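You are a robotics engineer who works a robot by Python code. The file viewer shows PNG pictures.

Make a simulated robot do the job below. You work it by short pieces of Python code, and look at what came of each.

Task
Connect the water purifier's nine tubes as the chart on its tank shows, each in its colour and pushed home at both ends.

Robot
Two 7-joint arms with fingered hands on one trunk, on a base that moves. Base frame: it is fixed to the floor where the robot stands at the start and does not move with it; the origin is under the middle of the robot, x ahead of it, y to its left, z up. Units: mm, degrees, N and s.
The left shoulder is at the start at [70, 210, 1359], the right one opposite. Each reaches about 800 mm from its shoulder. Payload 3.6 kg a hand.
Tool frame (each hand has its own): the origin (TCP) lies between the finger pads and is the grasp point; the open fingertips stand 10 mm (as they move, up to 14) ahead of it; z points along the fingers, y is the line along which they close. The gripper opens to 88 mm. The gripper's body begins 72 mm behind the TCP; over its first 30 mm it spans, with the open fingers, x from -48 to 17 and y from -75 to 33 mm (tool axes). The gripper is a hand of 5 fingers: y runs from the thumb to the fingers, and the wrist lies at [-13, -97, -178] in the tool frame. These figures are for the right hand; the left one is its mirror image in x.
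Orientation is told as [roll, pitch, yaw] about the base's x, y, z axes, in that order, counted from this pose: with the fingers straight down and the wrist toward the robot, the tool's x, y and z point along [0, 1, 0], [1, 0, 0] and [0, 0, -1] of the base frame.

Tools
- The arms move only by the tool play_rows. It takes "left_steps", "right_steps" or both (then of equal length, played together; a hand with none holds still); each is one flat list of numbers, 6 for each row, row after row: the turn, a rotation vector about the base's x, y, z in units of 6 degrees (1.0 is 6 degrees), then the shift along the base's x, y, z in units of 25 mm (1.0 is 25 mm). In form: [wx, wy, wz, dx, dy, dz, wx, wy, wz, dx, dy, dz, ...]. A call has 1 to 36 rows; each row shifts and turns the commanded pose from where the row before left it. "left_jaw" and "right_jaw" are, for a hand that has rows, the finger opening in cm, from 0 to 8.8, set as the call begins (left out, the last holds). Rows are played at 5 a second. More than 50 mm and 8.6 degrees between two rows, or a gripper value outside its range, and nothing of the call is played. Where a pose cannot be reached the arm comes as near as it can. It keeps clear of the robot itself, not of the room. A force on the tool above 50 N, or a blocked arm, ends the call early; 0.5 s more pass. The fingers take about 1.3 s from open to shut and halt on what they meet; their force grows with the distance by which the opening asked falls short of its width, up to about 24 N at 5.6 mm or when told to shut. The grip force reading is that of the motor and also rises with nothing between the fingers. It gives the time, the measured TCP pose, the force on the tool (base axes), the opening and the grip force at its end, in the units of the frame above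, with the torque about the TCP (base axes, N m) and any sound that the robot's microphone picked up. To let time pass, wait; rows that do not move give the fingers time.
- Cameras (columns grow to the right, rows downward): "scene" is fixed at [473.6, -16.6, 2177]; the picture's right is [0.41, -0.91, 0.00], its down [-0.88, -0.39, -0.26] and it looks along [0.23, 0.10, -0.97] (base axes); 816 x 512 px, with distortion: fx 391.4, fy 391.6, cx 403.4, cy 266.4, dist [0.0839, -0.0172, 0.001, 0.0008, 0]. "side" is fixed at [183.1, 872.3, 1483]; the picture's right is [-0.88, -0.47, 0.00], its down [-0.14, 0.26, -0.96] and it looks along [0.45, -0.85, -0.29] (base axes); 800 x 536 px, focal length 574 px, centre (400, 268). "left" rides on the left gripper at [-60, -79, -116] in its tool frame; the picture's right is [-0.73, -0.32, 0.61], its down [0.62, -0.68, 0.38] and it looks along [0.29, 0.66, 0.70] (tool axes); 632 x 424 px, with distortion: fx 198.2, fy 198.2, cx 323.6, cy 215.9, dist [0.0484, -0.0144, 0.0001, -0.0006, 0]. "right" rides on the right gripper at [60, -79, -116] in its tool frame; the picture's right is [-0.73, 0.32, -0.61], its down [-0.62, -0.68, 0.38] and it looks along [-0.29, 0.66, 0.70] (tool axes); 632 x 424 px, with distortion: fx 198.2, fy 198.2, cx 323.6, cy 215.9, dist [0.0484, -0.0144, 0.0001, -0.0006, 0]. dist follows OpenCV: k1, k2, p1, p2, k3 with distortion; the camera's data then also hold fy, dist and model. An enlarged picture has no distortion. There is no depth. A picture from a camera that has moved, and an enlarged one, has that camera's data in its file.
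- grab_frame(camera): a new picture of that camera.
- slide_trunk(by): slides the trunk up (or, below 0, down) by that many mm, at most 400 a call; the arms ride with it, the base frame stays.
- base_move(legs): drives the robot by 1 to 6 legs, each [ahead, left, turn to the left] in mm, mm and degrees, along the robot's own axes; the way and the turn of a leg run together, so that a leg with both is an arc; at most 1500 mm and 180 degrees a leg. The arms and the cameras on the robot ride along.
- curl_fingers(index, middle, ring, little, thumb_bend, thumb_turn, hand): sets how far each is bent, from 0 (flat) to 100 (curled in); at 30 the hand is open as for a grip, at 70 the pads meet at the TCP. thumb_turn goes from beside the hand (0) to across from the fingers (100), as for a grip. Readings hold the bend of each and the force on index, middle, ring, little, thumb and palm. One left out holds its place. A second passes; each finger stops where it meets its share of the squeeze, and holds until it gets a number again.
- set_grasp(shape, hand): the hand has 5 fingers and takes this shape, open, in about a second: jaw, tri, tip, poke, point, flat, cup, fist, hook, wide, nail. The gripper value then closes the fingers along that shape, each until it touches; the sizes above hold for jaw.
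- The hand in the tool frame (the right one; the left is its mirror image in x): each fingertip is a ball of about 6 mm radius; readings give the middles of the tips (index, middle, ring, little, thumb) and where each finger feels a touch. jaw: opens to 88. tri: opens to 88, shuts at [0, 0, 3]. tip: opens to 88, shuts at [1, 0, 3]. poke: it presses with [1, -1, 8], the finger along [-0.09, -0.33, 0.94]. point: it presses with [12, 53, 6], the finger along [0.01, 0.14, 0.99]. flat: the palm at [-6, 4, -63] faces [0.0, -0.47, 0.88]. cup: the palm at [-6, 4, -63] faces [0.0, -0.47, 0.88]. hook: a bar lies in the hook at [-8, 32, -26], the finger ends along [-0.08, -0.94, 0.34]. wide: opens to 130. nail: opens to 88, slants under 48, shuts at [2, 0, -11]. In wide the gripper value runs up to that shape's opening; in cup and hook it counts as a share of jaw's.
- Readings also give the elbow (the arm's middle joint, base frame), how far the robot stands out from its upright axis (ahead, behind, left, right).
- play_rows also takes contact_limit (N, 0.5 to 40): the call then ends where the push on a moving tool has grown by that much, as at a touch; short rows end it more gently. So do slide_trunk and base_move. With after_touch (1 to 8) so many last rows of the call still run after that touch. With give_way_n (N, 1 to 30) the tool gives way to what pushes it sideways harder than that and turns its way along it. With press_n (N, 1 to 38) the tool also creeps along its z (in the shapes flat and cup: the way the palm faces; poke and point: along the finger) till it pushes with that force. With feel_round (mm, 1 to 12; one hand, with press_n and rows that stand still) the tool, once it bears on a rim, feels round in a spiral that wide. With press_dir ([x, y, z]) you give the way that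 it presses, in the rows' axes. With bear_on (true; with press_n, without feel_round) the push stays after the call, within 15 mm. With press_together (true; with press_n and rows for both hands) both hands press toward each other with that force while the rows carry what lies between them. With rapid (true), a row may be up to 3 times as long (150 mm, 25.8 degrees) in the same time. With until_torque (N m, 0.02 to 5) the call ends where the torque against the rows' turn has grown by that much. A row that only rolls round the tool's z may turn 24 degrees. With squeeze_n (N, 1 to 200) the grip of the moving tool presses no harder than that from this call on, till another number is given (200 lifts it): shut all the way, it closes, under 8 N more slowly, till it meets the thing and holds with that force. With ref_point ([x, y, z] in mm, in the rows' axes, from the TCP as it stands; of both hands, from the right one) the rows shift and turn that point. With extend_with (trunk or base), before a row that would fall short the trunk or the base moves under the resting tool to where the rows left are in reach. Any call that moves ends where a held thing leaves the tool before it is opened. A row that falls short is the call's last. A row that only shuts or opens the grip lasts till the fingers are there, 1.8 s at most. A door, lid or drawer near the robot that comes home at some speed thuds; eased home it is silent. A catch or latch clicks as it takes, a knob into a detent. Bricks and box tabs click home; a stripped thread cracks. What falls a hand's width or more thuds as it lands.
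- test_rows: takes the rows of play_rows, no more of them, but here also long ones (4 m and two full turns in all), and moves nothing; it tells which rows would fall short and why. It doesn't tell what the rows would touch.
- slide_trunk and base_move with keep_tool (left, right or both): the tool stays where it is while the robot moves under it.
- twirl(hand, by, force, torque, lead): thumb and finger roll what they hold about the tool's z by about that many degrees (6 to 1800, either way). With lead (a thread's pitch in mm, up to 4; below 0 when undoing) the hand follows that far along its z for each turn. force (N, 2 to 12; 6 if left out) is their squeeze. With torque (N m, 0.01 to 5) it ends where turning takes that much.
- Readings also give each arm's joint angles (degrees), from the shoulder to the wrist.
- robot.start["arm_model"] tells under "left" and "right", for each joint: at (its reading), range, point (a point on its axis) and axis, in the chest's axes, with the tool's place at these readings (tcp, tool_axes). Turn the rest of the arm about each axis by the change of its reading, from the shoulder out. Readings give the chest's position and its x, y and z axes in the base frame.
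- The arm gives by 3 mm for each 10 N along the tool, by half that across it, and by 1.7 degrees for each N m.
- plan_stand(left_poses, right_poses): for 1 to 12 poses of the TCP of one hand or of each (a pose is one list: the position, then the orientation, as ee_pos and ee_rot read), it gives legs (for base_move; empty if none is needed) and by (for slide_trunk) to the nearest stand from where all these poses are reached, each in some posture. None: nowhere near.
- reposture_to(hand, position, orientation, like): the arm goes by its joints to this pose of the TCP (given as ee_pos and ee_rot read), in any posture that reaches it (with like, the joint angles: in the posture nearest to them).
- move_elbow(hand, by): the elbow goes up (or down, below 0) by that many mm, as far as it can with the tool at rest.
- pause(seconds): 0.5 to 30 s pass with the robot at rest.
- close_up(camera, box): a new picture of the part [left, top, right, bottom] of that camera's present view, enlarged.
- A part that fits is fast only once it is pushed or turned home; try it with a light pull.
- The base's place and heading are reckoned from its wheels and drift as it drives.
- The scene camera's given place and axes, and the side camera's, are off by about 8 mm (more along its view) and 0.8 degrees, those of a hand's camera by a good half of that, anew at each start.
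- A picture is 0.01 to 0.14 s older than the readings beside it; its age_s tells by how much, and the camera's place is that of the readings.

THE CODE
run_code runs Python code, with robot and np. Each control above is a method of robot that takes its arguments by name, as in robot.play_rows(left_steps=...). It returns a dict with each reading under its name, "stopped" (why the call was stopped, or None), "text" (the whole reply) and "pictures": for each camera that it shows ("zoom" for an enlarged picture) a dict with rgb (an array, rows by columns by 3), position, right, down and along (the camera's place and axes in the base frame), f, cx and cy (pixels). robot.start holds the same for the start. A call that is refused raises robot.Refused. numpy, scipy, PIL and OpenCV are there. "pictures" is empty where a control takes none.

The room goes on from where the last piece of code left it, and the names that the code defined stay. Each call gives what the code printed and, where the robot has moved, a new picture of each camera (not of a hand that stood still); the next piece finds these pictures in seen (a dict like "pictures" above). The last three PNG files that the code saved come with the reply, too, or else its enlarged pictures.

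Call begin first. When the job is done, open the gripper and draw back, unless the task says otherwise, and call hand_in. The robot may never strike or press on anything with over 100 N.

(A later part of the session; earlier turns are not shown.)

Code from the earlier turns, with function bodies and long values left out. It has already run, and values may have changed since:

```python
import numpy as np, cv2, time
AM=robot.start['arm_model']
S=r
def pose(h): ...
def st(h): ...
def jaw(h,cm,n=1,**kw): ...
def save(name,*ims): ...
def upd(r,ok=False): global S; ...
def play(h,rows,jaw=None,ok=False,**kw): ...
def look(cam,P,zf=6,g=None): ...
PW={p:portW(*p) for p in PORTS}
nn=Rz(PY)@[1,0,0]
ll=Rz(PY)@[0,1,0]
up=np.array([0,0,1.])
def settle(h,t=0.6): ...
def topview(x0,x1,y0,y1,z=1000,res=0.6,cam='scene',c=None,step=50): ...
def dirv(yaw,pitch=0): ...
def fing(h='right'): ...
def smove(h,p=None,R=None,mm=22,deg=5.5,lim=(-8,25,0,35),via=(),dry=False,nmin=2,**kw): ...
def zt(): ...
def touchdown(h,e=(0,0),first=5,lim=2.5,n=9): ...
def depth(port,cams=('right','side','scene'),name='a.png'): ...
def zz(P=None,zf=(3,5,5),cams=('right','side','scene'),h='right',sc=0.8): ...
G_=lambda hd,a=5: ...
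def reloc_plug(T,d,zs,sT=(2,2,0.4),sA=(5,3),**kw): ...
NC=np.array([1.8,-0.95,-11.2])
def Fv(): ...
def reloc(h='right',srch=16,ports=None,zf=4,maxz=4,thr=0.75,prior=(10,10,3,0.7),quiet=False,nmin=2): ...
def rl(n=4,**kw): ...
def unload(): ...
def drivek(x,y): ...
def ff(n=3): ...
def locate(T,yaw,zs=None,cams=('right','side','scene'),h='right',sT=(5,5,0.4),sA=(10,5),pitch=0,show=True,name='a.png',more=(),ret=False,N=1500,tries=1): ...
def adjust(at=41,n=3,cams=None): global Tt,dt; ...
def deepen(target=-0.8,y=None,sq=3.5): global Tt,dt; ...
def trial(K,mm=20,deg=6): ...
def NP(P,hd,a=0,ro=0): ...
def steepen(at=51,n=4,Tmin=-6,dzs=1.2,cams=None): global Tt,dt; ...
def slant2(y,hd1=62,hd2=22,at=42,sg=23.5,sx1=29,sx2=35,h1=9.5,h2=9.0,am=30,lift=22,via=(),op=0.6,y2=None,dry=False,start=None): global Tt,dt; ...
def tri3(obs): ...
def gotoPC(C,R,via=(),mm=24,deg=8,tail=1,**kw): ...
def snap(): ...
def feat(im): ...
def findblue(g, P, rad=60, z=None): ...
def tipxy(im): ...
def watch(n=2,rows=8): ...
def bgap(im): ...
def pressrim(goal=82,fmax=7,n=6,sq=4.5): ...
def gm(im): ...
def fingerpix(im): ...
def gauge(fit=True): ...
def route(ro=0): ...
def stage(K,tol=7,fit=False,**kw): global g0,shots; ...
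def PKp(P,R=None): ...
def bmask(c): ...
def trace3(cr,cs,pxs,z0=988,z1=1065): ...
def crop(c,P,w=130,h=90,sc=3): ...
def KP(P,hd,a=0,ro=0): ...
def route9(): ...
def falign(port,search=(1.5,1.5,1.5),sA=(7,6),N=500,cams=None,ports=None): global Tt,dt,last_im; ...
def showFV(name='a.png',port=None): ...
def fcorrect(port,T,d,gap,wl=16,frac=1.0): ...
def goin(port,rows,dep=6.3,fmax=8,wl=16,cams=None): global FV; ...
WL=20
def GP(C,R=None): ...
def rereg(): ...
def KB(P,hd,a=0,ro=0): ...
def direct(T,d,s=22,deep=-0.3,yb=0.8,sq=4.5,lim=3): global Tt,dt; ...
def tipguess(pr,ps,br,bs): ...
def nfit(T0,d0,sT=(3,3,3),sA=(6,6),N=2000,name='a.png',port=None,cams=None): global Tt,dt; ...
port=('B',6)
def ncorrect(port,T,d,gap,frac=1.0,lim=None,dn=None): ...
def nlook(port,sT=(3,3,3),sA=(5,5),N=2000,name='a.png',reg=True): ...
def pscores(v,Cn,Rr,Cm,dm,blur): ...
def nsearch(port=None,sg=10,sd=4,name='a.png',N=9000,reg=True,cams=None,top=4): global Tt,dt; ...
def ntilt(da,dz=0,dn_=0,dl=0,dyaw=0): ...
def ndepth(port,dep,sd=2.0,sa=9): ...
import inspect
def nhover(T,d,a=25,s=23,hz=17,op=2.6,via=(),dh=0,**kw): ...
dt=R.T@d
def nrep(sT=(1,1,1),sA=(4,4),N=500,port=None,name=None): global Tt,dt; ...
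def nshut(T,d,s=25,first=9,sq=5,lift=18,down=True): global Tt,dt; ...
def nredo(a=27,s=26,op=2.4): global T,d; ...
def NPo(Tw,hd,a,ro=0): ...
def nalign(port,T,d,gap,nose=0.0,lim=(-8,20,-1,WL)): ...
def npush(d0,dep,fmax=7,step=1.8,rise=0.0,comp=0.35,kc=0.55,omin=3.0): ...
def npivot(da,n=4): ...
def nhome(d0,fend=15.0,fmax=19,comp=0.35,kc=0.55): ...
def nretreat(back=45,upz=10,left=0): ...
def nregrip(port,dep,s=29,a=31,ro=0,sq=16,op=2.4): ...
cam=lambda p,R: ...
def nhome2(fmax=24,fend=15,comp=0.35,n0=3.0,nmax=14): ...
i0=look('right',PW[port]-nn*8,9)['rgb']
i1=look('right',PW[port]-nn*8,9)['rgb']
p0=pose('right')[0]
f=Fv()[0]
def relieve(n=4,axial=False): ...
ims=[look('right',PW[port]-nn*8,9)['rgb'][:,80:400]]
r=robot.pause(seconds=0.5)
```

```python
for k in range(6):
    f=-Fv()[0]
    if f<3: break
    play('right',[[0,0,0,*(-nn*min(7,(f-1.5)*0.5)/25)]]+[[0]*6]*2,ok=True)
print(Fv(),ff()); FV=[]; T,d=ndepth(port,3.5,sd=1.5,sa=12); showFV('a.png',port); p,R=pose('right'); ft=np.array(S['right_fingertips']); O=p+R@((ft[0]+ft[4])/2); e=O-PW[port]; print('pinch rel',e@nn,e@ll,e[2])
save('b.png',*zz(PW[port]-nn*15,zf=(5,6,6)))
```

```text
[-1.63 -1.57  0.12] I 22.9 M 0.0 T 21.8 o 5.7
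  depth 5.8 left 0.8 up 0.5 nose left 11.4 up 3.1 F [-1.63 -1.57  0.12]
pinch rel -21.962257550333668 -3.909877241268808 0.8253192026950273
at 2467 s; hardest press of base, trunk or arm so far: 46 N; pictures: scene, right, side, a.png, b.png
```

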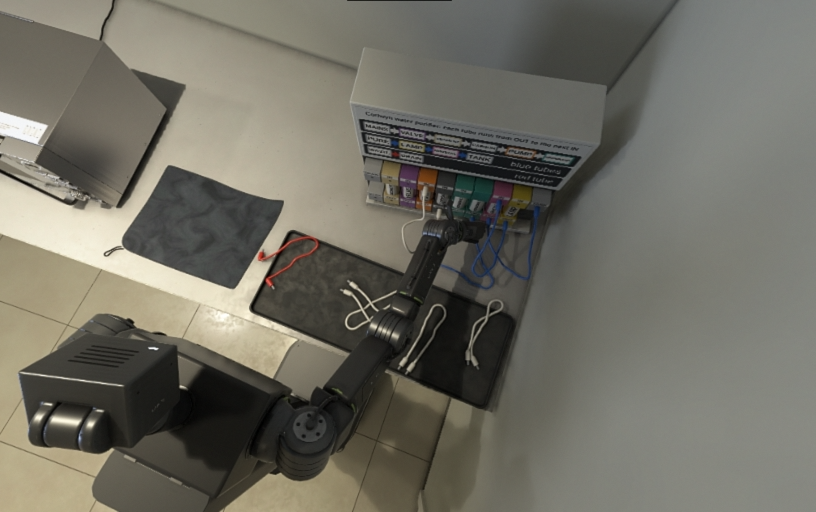

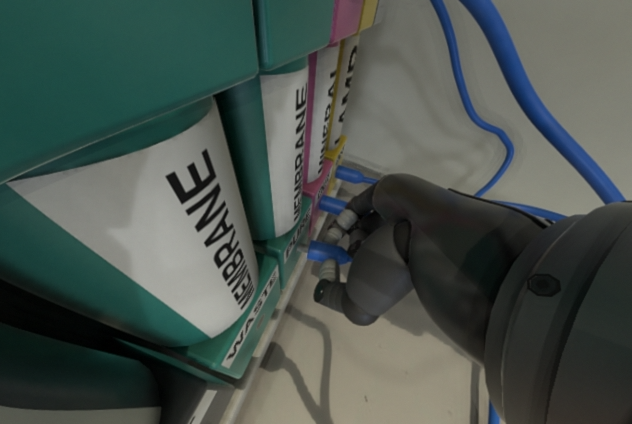

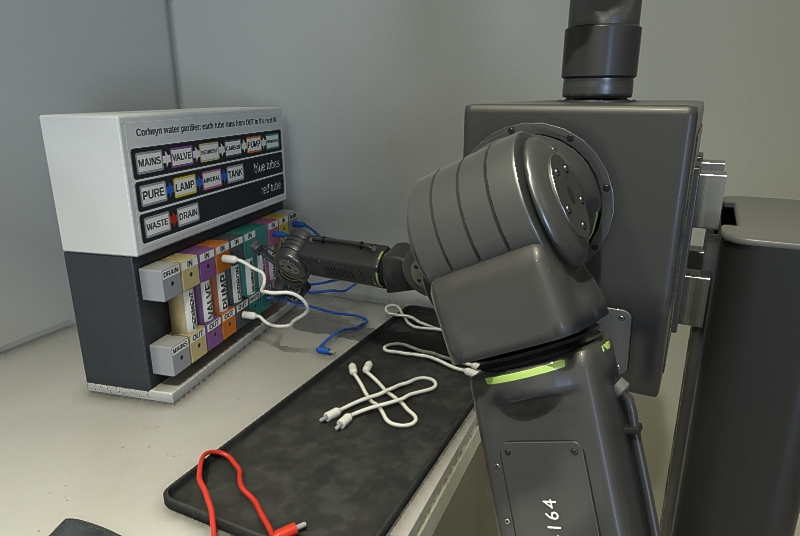

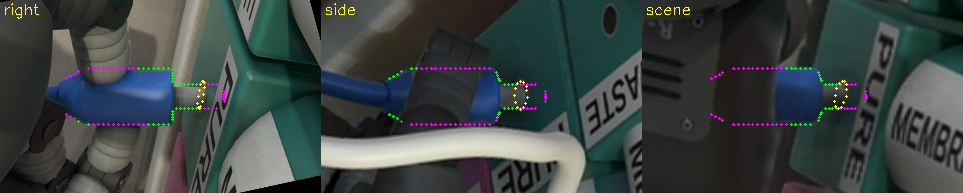

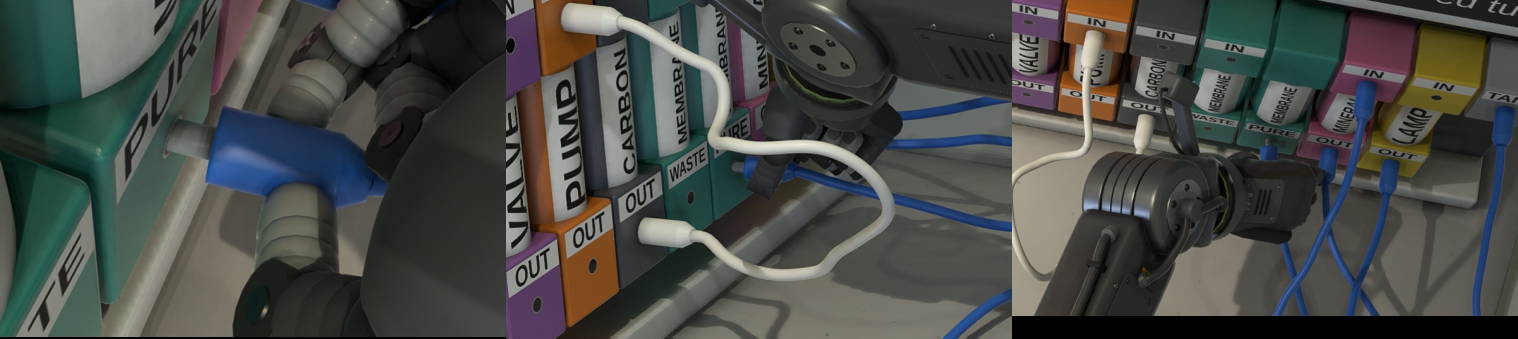

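```python
play('right',[[0,0,0,*((ll*2.6+nn*0.3)/25)]]*2+[[0]*6]*3,ok=True); print(Fv(),ff())
jaw('right',2.0,4); fing(); FV=[]; T,d=ndepth(port,5.8,sd=1.0,sa=6); dep=(T-PW[port])@nn
def nrecentre(port,dep,s=28,sq=18,yo=-1.6):
    p,R=pose('right'); C=PW[port]+nn*(dep-s); e=C-(p+R@np.array([2.4,yo,-10.8])); print('  shift',e@nn,e@ll,e[2])
    play('right',[[0,0,0,*(e/25)]]+[[0]*6]*3,ok=True); play('right',[[0]*6]*5,0,squeeze_n=sq); fing(); print(Fv())
nrecentre(port,dep); T,d=ndepth(port,dep,sd=0.7,sa=4); showFV('a.png',port)
```

```text
[ 0.07 -4.53  0.15] I 24.7 M 0.1 T 19.7 o 6.2
  tips [[2.0, 15.9, -11.1], [-6.7, -2.8, -40.0], [0.7, -16.3, -11.0]] touch [] f [0.0, 0.0, 0.0, 0.1, 0.1, 0.1] open 20.7 grip 0.0 t 2470.3
  depth 6.7 left 0.0 up 0.7 nose left 0.9 up 5.2 F [ 0.27 -1.03  0.04]
  shift -2.48689201183342 -1.6851135476091101 -0.825491542421787
  tips [[2.8, 9.5, -11.7], [-7.0, -3.1, -47.4], [2.4, -12.3, -12.1]] touch [[2.9, 5.7, -9.9], [2.4, -7.7, -11.1]] f [14.9, 0.1, 0.1, 0.0, 14.7, 0.0] open 8.9 grip 18.1 t 2473.3
[-0.06 -0.11  0.04]
  depth 6.4 left 1.3 up 4.3 nose left 7.2 up 12.7 F [-0.06 -0.11  0.04]
at 2473 s; hardest press of base, trunk or arm so far: 46 N; pictures: scene, right, side, a.png
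```

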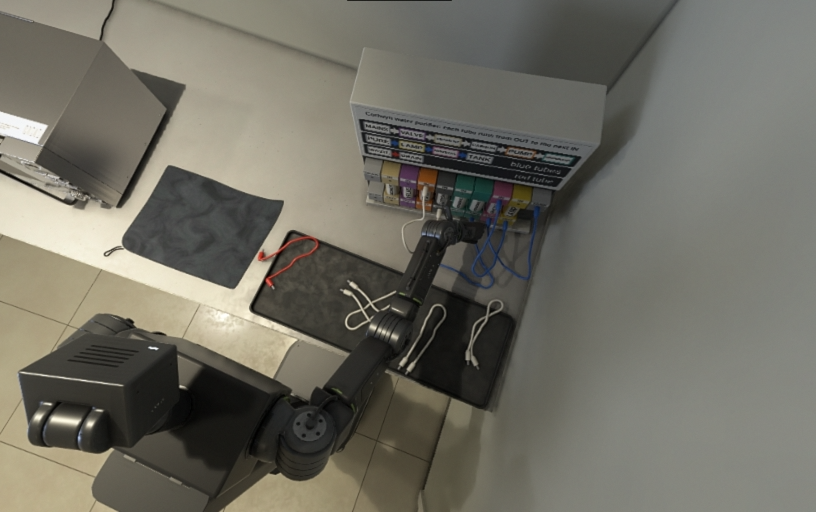

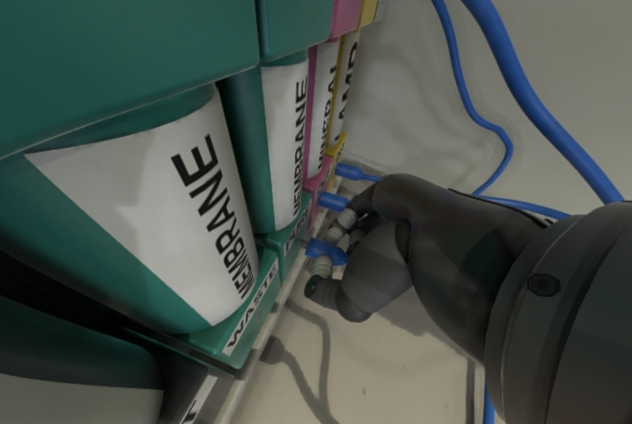

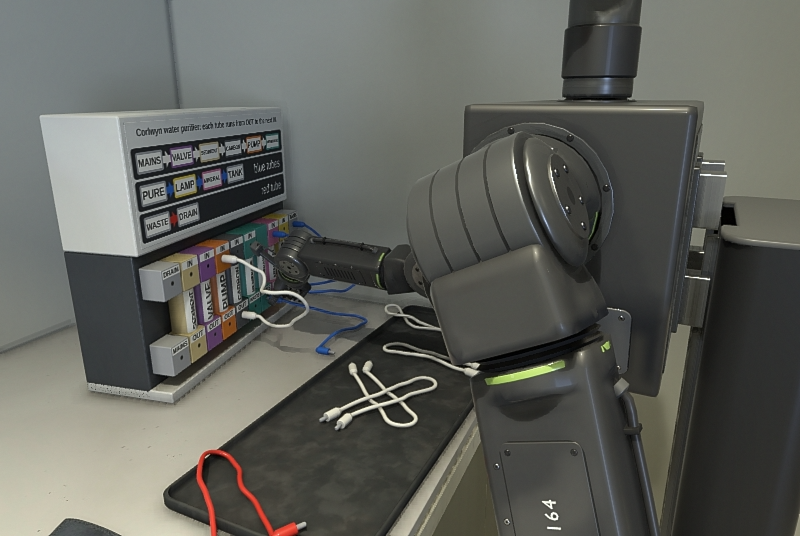

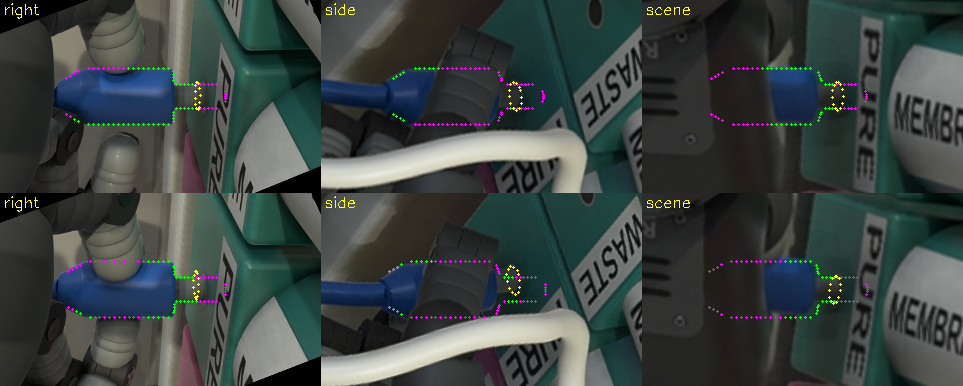

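```python
res=nhome2(19,fend=15,n0=2.5,comp=0.0); save('a.png',look('right',PW[port]-nn*8,9)['rgb']); upd(robot.pause(seconds=0.5))
```

```text
>> heard: snap
c2.5 m0.4 (l-0.6 u0.1) Fn -1.8 Fl -0.4 Fu 0.1 I 15.0 M 0.0 T 14.5 o 8.4
c5.0 m2.0 (l-2.3 u1.0) Fn -4.9 Fl 0.0 Fu 0.2 I 15.4 M 0.0 T 15.3 o 8.4
c7.5 m2.1 (l-2.5 u0.7) Fn -8.5 Fl 0.2 Fu -0.1 I 15.4 M 0.0 T 16.0 o 8.5
c10.0 m4.0 (l-2.2 u2.7) Fn -11.7 Fl 1.0 Fu 0.3 I 14.9 M 0.1 T 17.3 o 8.7
c12.0 m5.2 (l-1.6 u2.2) Fn -13.5 Fl 0.9 Fu -0.0 I 15.4 M 0.1 T 17.3 o 9.3
c14.0 m4.4 (l-2.3 u0.8) Fn -16.1 Fl 2.0 Fu -0.4 I 14.7 M 0.0 T 17.8 o 9.5
c16.0 m9.9 (l-1.2 u2.6) Fn -12.3 Fl 1.0 Fu -0.6 I 15.2 M 0.0 T 17.2 o 9.6 SNAP
c18.0 m10.0 (l-1.2 u2.6) Fn -15.3 Fl 2.5 Fu -0.1 I 14.2 M 0.0 T 17.2 o 10.0
home [14.2, 0.0, 0.0, 0.1, 17.2, 0.1]
at 2480 s; hardest press of base, trunk or arm so far: 46 N; pictures: scene, right, side, a.png
```

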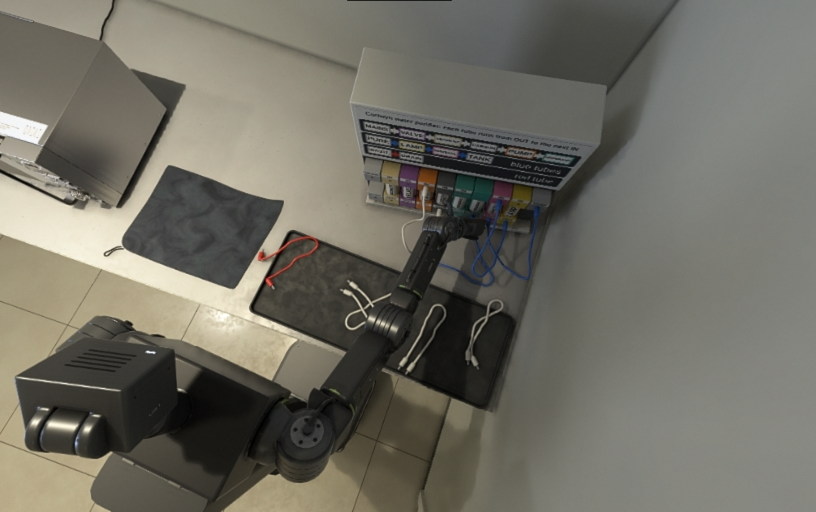

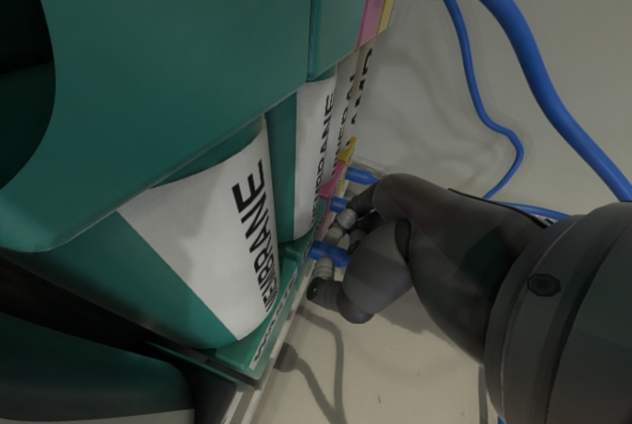

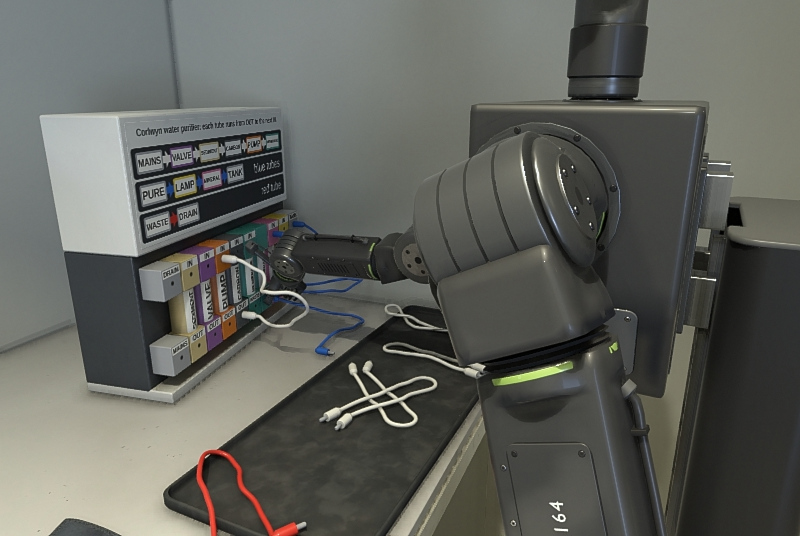

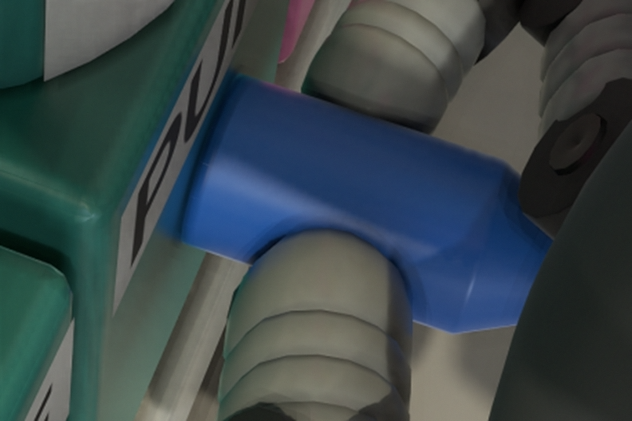

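```python
def nunload(to=3.5):
    for k in range(6):
        f=-Fv()[0]
        if f<to: break
        play('right',[[0,0,0,*(-nn*min(7,(f-2)*0.5)/25)]]+[[0]*6]*3,ok=True)
    print('  unloaded',Fv())
nunload(); jaw('right',2.2,4); fing(); nretreat(back=40); rl(); depth(port,name='b.png')
p,R=pose('right'); smove('right',[800,-10,1075],G_(60,5),via=[(p-nn*50+ll*10,R)],jaw=2.0,contact_limit=3,ok=True); settle('right',0.5); rl(srch=9); st('right')
save('a.png',topview(720,960,-190,90,z=995,res=0.4,cam='right'))
```

```text
unloaded [-2.46  1.35  0.01]
  tips [[1.7, 18.0, -10.2], [-7.6, -3.4, -39.7], [2.4, -18.0, -10.6]] touch [[-8.0, 0.2, -21.2]] f [0.1, 1.6, 0.0, 0.0, 0.0, 0.0] open 22.0 grip 0.1 t 2483.4
reloc [('T5', 0.93), ('B5', 0.89)] change [ 1.03  0.19 -0.17  0.  ] rms 0.03
fit T [ 979.95  -35.65 1059.26] d [0.98 0.22 0.02] yaw 12.5 pitch 1.0 ['right 42/42/73', 'side 41/42/71', 'scene 37/42/71']
('B', 6) depth 13.10
reloc [('B3', 0.98), ('B2', 0.94), ('B5', 0.94), ('T8', 0.76)] change [-0.42  0.1   1.16  0.09] rms 0.23
right t 2493.3 p [798.6, -11.1, 1076.3] rot [4.9, -0.1, -30.1] F [0.1, 0.1, -0.3] M [0.0, -0.01, 0.0] open 19.9 grip 0.0 
   q [28.7, 36.4, -25.6, 96.6, 17.5, -81.0, 54.9] elbow [431.0, -87.1, 1189.1]
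at 2493 s; hardest press of base, trunk or arm so far: 46 N; pictures: scene, right, side, b.png, a.png
```

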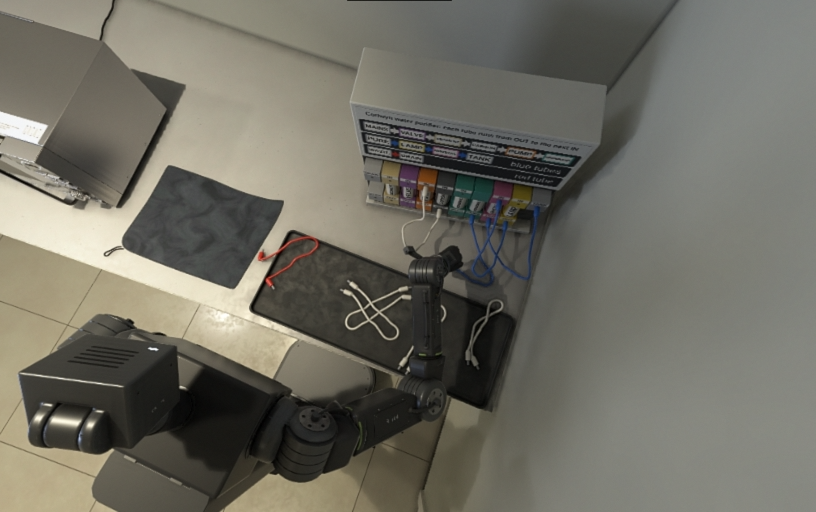

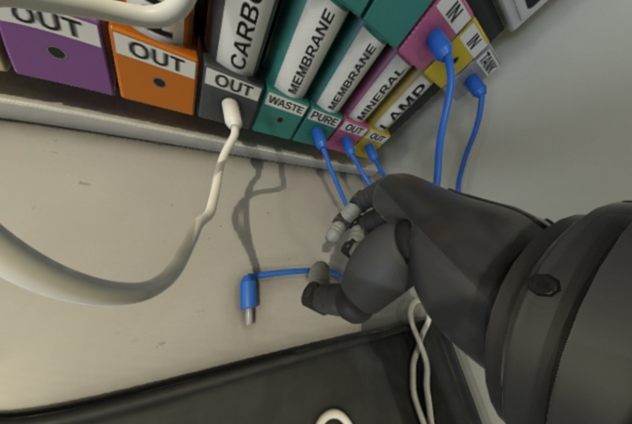

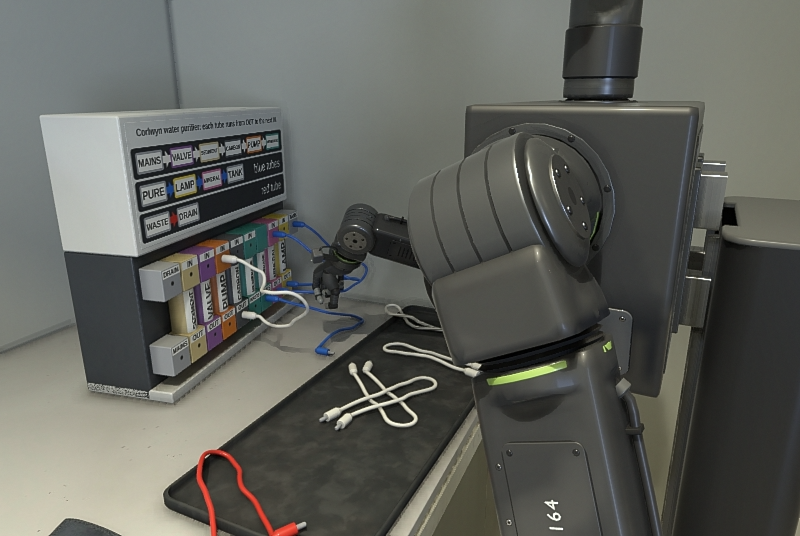

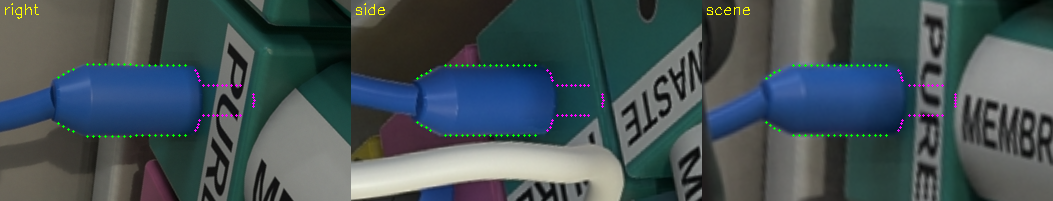

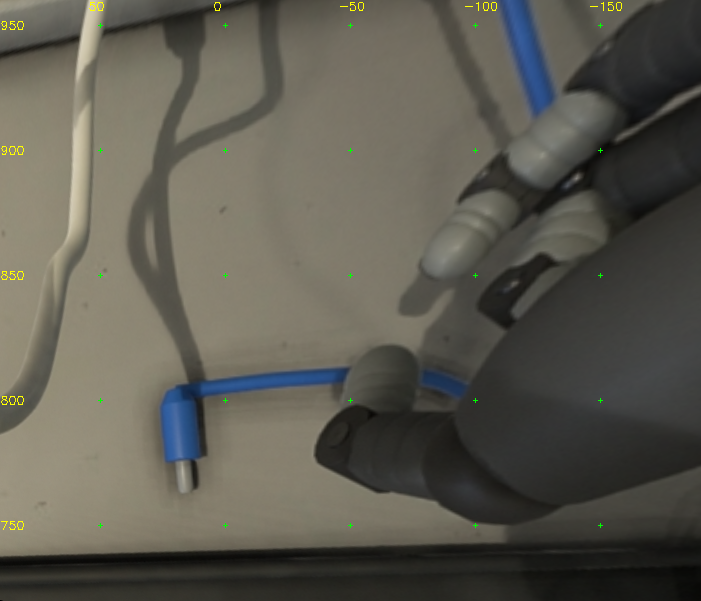

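```python
def tpinch(P,hd,a=10,zs=None,op=1.8,via=(),hz=16):
    zs=zt() if zs is None else zs
    R=G_(hd,a); P=np.array([P[0],P[1],zs+6.0]); p=P-R@NC+[0,0,hz]
    if S['right_shape']!='nail': upd(robot.set_grasp(shape='nail',hand='right'))
    r=smove('right',p,R,via=list(via)+[(p+[0,0,25],R)],jaw=op,contact_limit=4)
    e=P-(pose('right')[0]+R@NC); touchdown('right',e[:2],first=hz-9,lim=2.5); print('  NC',pose('right')[0]+R@NC-P)
    play('right',[[0]*6]*5,0,squeeze_n=5,press_n=3,press_dir=[0,0,-1]); fing()
def tlay(Ne,hd,pdir,a=10,zs=None,via=(),rel=True,op=3.0,hz=50):
    # Ne: where the pinch ends; plug is laid pointing along pdir
    zs=zt() if zs is None else zs
    R=G_(hd,a); u=dirv(pdir); N0=np.array([Ne[0],Ne[1],zs])+u*52
    K=[N0+[0,0,62],N0+[0,0,44],N0-u*10+[0,0,39],N0-u*28+[0,0,29],N0-u*42+[0,0,17],N0-u*52+[0,0,9]]
    smove('right',K[0]-R@NC,R,via=via,contact_limit=4); settle('right',0.5); im=zz(K[0]+dirv(hd)*25-[0,0,20],zf=(2.2,5,5))
    smove('right',K[-1]-R@NC,R,via=[(k-R@NC,R) for k in K[1:-1]],mm=10,contact_limit=4,ok=True)
    if rel: jaw('right',1.6,2); jaw('right',op,3); smove('right',pose('right')[0]+[0,0,hz],mm=12,contact_limit=3,ok=True); settle('right',0.5)
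    return im
port=('T',8)
tpinch([807,-14],92); p,R=pose('right')
im=tlay([785,-60],80,65,via=[(p+[0,0,45],R)]); save('b.png',*im)
save('a.png',topview(720,900,-130,90,z=995,res=0.35,cam='right'))
```

```text
>> stopped in row 8 (right hand): the force on the tool changed by as much as was asked; the commanded pose now lies on the row's line, as far along as the tool got
  NC [ 1.16 -0.51  1.45]
  tips [[2.8, 3.5, -9.4], [-6.9, -2.5, -48.8], [1.6, -9.6, -12.2]] touch [[2.0, 4.3, -4.6], [-1.3, -5.9, -5.2]] f [0.6, 0.1, 0.0, 0.0, 1.8, 0.0] open 1.2 grip 4.6 t 2501.8
at 2516 s; hardest press of base, trunk or arm so far: 46 N; pictures: scene, right, side, b.png, a.png
```

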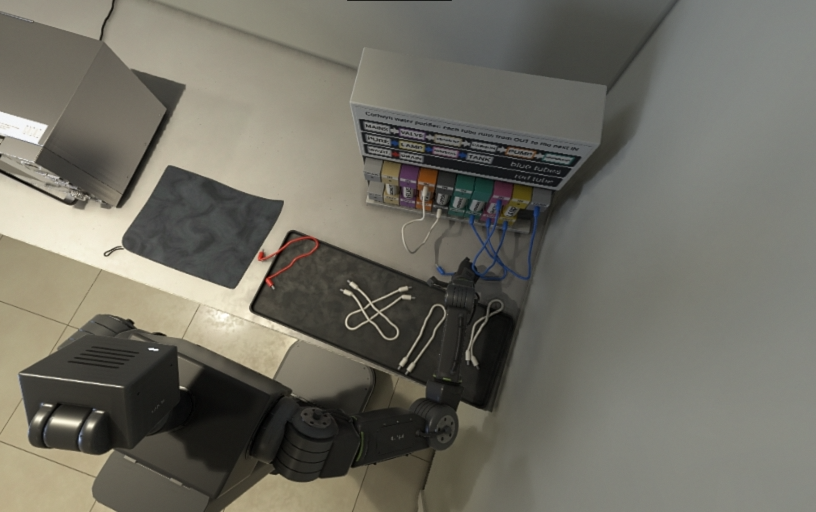

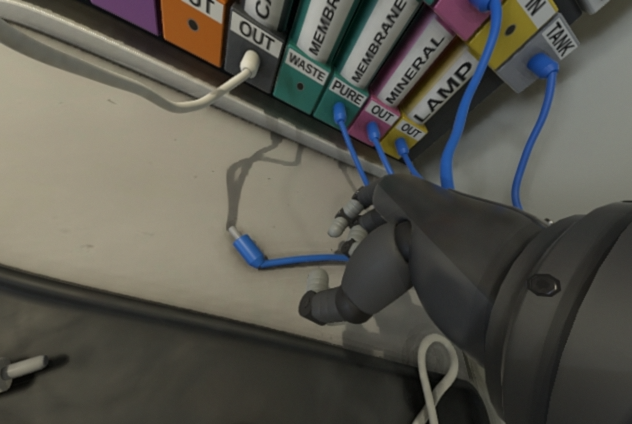

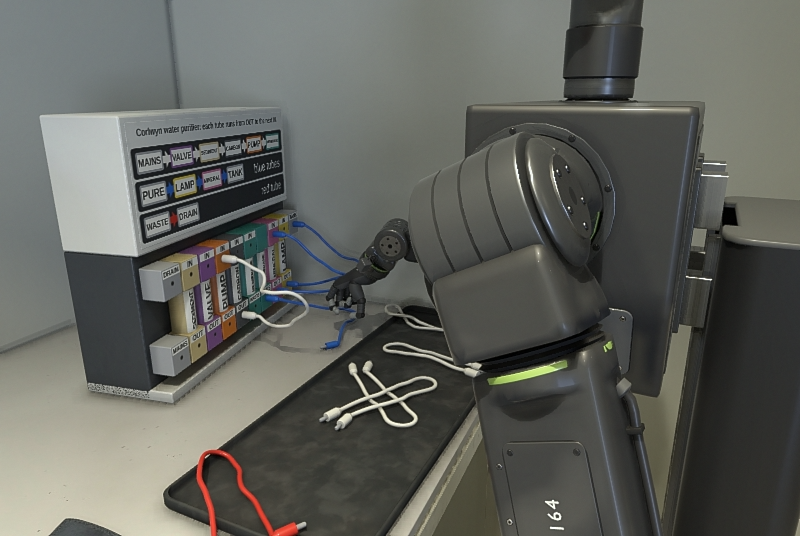

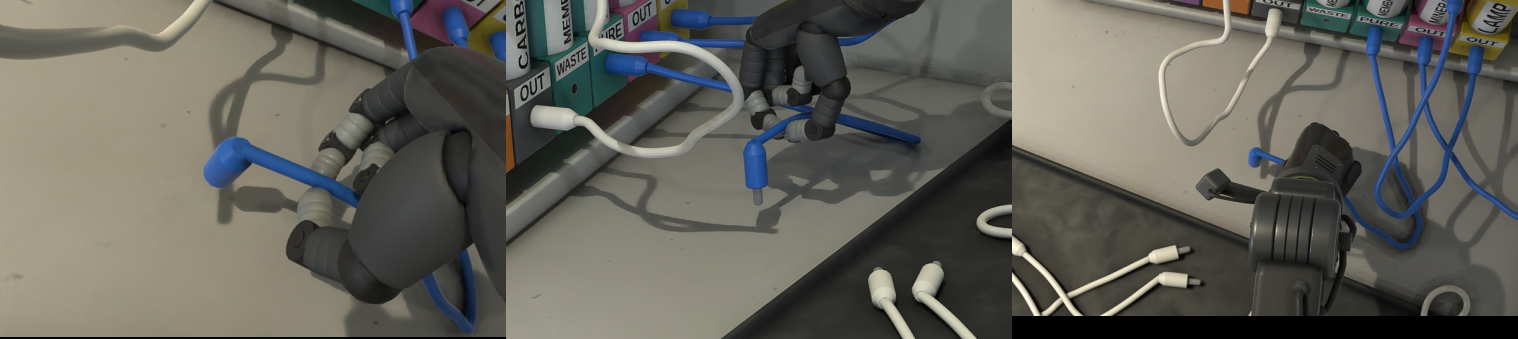

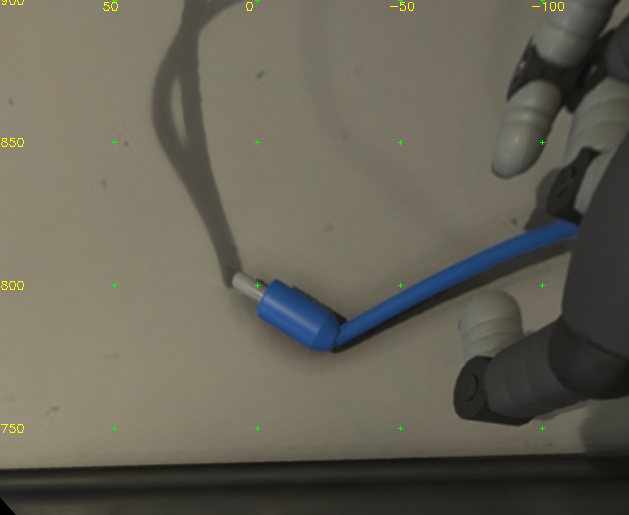

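```python
def npick(T0,hd,zs=None,a=25,s=26,via=(),op=2.6,sT=(5,5,0.4),sA=(10,4),cams=('right','side','scene'),dh=0,lift=18,hz=17,sq=5):
    global T,d
    zs=zt() if zs is None else zs
    T,d=locate([T0[0],T0[1],zs+7],hd,zs,name=None,sT=sT,sA=sA,cams=cams)
    nhover(T,d,a=a,s=s-1,op=op,via=via,dh=dh,hz=hz,contact_limit=3); settle('right',0.5)
    T,d=reloc_plug(T,d,zs,name='b.png',cams=cams)
    T,d=nshut(T,d,s=s,first=hz-8,lift=lift,sq=sq); return T,d
rl(srch=9); npick([802,8],60,sq=7); st('right')
```

```text
reloc [('B5', 0.95), ('B3', 0.98), ('T8', 0.97)] change [ 0.39  0.07 -0.59 -0.01] rms 0.02
fit T [801.7    7.17 996.51] d [0.52 0.85 0.01] yaw 58.5 pitch 0.4 ['right 74/75/75', 'side 57/67/77', 'scene 61/71/75']
fit T [801.94   6.76 997.57] d [0.53 0.85 0.04] yaw 57.9 pitch 2.5 ['right 26/43/77', 'side 40/54/77', 'scene 42/53/75']
  >> stopped in row 8 (right hand): the force on the tool changed by as much as was asked; the commanded pose now lies on the row's line, as far along as the tool got
  NC-C [0.03 1.22 2.07] touch [[-7.3, 0.8, -19.7]] [0.0, 0.7, 0.0, 0.0, 0.0, 0.0]
  tips [[2.5, 9.3, -11.2], [-6.5, -1.3, -48.5], [2.5, -12.7, -11.9]] touch [[2.7, 4.5, -11.2], [2.0, -8.5, -12.1]] f [7.4, 0.1, 0.0, 0.0, 7.1, 0.0] open 9.0 grip 6.9 t 2525.3
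  tips [[2.5, 9.3, -11.2], [-6.5, -1.3, -48.5], [2.5, -12.7, -11.9]] touch [[3.3, 4.5, -11.4], [1.7, -9.2, -11.5]] f [6.5, 0.0, 0.0, 0.0, 6.4, 0.0] open 8.5 grip 6.6 t 2526.5
  t2526.5 s 24.5 out 2.3 y 0.9 a 24.9 skew -2.2 | I [  2.5   9.3 -11.2] T [  2.5 -12.7 -11.9] I 6.5 M 0.0 T 6.4 o 8.5
right t 2526.5 p [790.8, -12.7, 1003.2] rot [24.9, 0.0, -31.6] F [0.3, 0.7, -0.3] M [0.02, 0.01, 0.02] open 8.5 grip 6.6 
   q [13.3, 34.8, -15.4, 91.7, 23.6, -53.8, 57.0] elbow [375.7, -82.6, 1157.4]
at 2527 s; hardest press of base, trunk or arm so far: 46 N; pictures: scene, right, side, b.png, a.png
```

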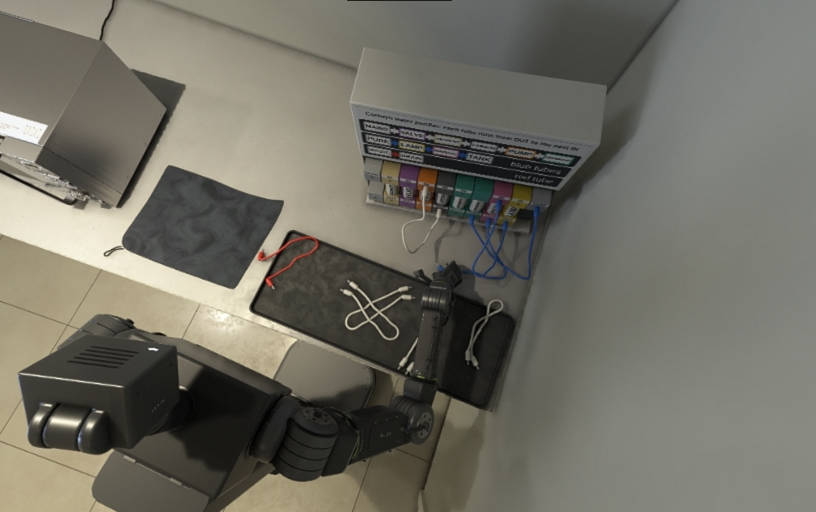

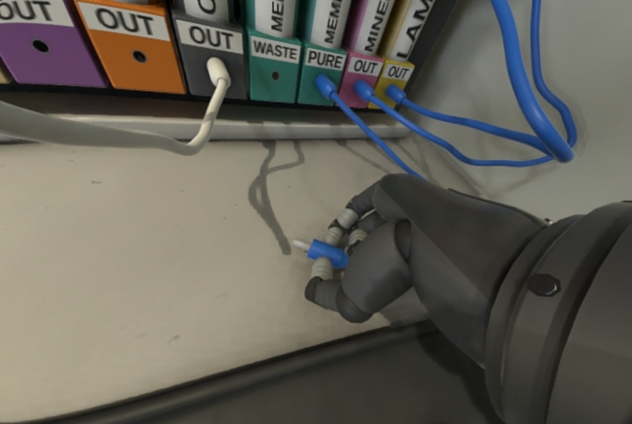

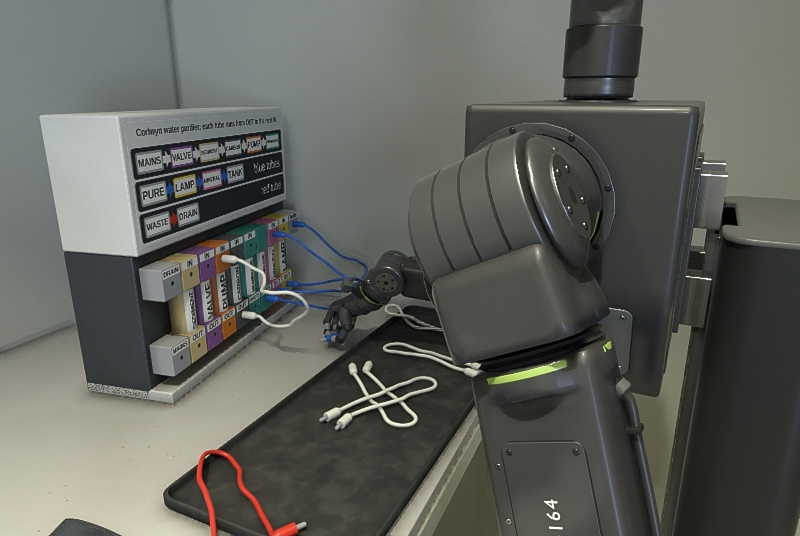

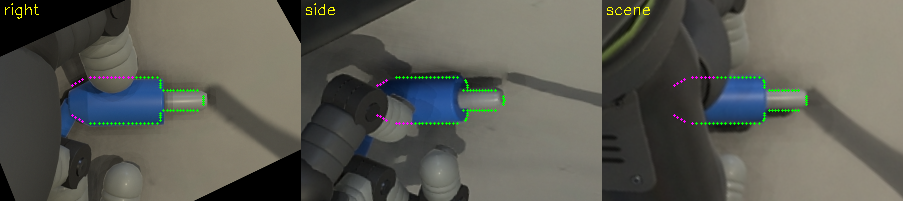

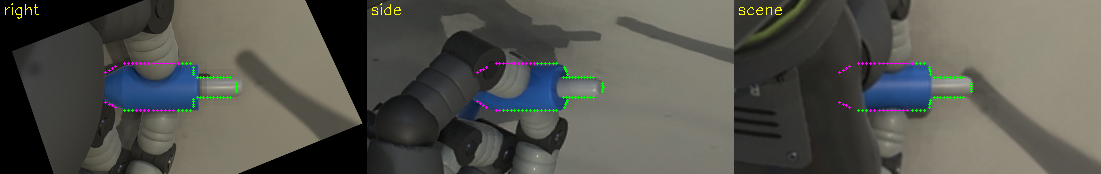

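```python
def ngo(W,lim=(-8,20,0,WL),cl=4,**kw):
    K=[NPo(w[:3],w[3],w[4] if len(w)>4 else A0(),w[5] if len(w)>5 else 0) for w in W]
    r=smove('right',K[-1][0],K[-1][1],via=K[:-1],lim=lim,contact_limit=cl,ok=True,**kw)
    if r is not None: settle('right',0.5)
A0=lambda: float(np.degrees(np.arctan2(dt[2],dt[0])))
P8=PW[port]
W=[(795,5,1040,58),(770,-20,1090,45),(790,-95,1165,25),(850,-160,1205,12.4),(*(P8-nn*55+up*4),12.4)]
ngo(W,dry=True); ngo(W); rl(); T,d=nrep((1.5,1.5,1.5),(8,10),1200,port=port,name='a.png'); st('right')
```

```text
rows 19 clear [25.25 80.42 72.38 59.24] margin 1 [ 71.09  43.68 -64.54  59.92  33.21 -72.89 103.06] [ 518.17 -111.91 1331.92] every row is in reach
reloc [('T8', 0.94)] change [-1.86 -0.58 -0.71 -0.  ] rms 0.00
  t2542.5 s 23.3 out 2.3 y 1.1 a 22.1 skew -3.1 | I [  2.5   9.3 -11.2] T [  2.5 -12.7 -11.9] I 6.0 M 0.0 T 5.8 o 8.4
     gap 55.6 left 1.60 up 5.42 nose left 3.3 up 2.7
right t 2542.5 p [912.1, -152.9, 1184.1] rot [24.8, 0.3, -77.5] F [-0.8, -0.7, -0.4] M [0.03, 0.01, 0.02] open 8.4 grip 7.4 
   q [71.8, 45.0, -66.4, 61.4, 34.7, -72.8, 103.9] elbow [515.7, -117.7, 1338.1]
at 2542 s; hardest press of base, trunk or arm so far: 46 N; pictures: scene, right, side, a.png
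```

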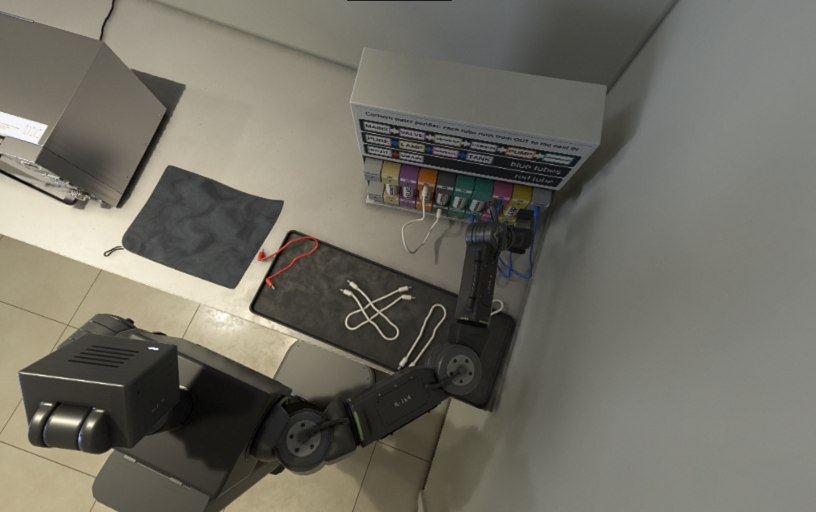

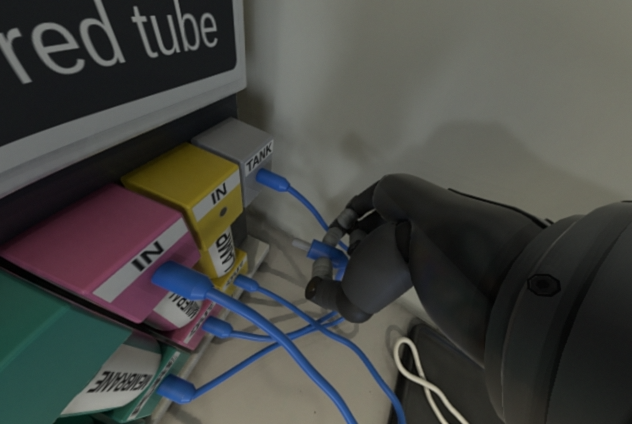

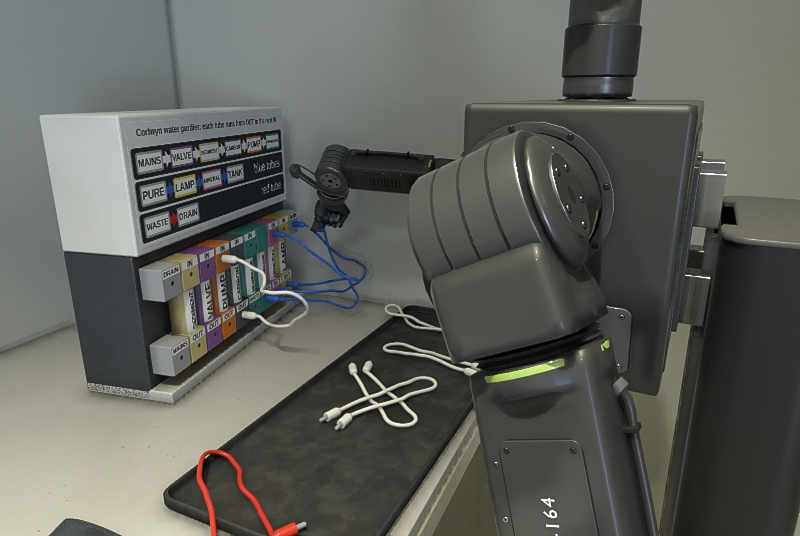

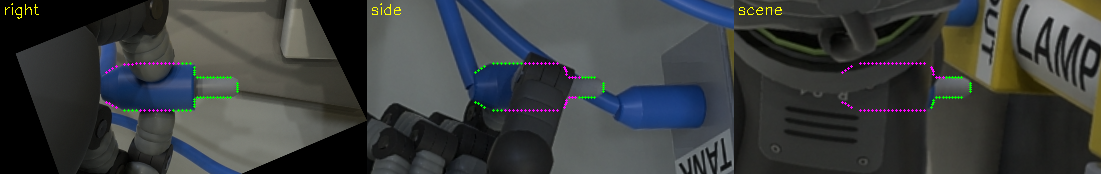

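```python
print(AM['right']['rg'])
for ro in (0,6,12):
  for a_ in (22,28):
    print(ro,a_,end=' '); ngo([(*(PW[port]-nn*8),10,a_,ro),(*(PW[port]+nn*24),10,a_,ro)],dry=True)
```

```text
[[ -66.  170.]
 [ -23.  147.]
 [-147.  147.]
 [   2.  144.]
 [-164.  164.]
 [ -81.   81.]
 [-172.  172.]]
0 22 rows 6 clear [195.46 253.54  -7.95  74.02] margin 2 [ 83.55  14.38 -81.23   4.38  47.73 -55.18  89.4 ] [ 592.25   32.17 1368.66] right hand would fall short: row 4, 5, 6 (row 4: the arm is stretched; short by 6.0 mm and 0.0 degrees; no clear posture reaches the last pose from here; it does with the base 100.0 mm ahead and 0.0 to the left; with extend_with the robot looks for a place from which the rows are in reach)
0 28 rows 6 clear [193.03 244.81  -7.79  73.95] margin 2 [ 82.41  14.63 -71.95   3.99  39.31 -49.62  92.46] [ 591.68   29.76 1367.24] right hand would fall short: row 5, 6 (row 5: the arm is stretched; short by 5.0 mm and 0.0 degrees; no clear posture reaches the last pose from here; it does with the base 100.0 mm ahead and 0.0 to the left; with extend_with the robot looks for a place from which the rows are in reach)
6 22 rows 6 clear [194.29 255.81  -7.94  73.51] margin 1 [ 84.28  15.25 -80.75   3.41  54.8  -56.4   85.3 ] [ 591.8    27.48 1372.85] right hand would fall short: row 4, 5, 6 (row 4: the arm is stretched; short by 12.0 mm and 1.0 degrees; no clear posture reaches the last pose from here; it does with the base 100.0 mm ahead and 0.0 to the left; with extend_with the robot looks for a place from which the rows are in reach)
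6 28 rows 6 clear [191.86 249.88  -7.79  73.52] margin 9 [ 81.78  25.16 -81.03  23.    50.71 -56.81  98.45] [ 576.41  -23.78 1361.39] right hand would fall short: row 5, 6 (row 5: the arm is stretched; short by 11.0 mm and 0.0 degrees; no clear posture reaches the last pose from here; it does with the base 100.0 mm ahead and 0.0 to the left; with extend_with the robot looks for a place from which the rows are in reach)
12 22 rows 6 clear [193.1  256.54  -7.92  73.01] margin 9 [ 83.01  26.54 -80.12  24.06  56.74 -63.49  92.4 ] [ 574.52  -30.8  1368.32] right hand would fall short: row 4, 5, 6 (row 4: the arm is stretched; short by 17.0 mm and 2.0 degrees; no clear posture reaches the last pose from here; it does with the base 100.0 mm ahead and 0.0 to the left; with extend_with the robot looks for a place from which the rows are in reach)
12 28 rows 6 clear [190.71 253.93  -7.78  73.1 ] margin 2 [ 83.78  17.32 -77.88   4.1   60.16 -53.23  85.37] [ 589.44   16.32 1371.83] right hand would fall short: row 4, 5, 6 (row 4: the arm is stretched; short by 5.0 mm and 0.0 degrees; no clear posture reaches the last pose from here; it does with the base 100.0 mm ahead and 0.0 to the left; with extend_with the robot looks for a place from which the rows are in reach)
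at 2542 s; hardest press of base, trunk or arm so far: 46 N; pictures: scene, side
```

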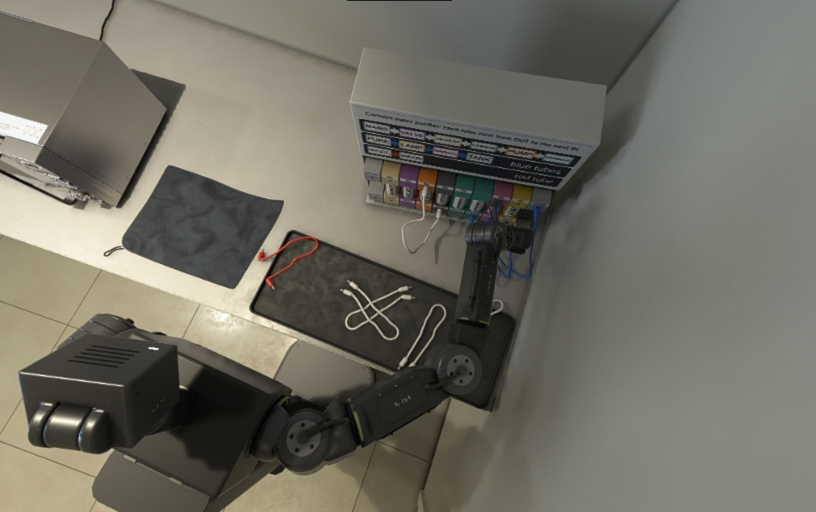

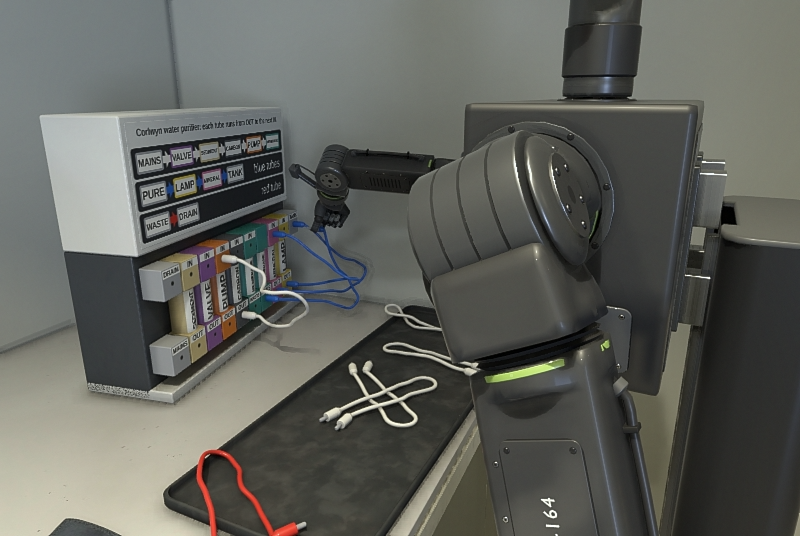

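```python
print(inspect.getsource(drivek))
drivek(224,245,-0.7); reloc(srch=16,ports=[('T',8)],nmin=1,prior=(6,6,2,0.02)); rl(srch=9); st('right')
T,d=nrep((1.5,1.5,1.5),(5,5),700,port=port,name='a.png')
for a_ in (22,30):
    ngo([(*(PW[port]-nn*8),10,a_,0),(*(PW[port]+nn*24),10,a_,0)],dry=True)
```

```text
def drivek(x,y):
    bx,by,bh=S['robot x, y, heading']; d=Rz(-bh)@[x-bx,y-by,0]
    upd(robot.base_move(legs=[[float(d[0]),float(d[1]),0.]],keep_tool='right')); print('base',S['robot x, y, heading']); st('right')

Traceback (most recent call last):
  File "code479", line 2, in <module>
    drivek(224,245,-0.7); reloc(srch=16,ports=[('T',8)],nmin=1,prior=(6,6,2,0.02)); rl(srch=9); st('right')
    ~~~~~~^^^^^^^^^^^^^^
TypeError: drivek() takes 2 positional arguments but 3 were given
at 2542 s; hardest press of base, trunk or arm so far: 46 N; pictures: none, as the robot has not moved
```

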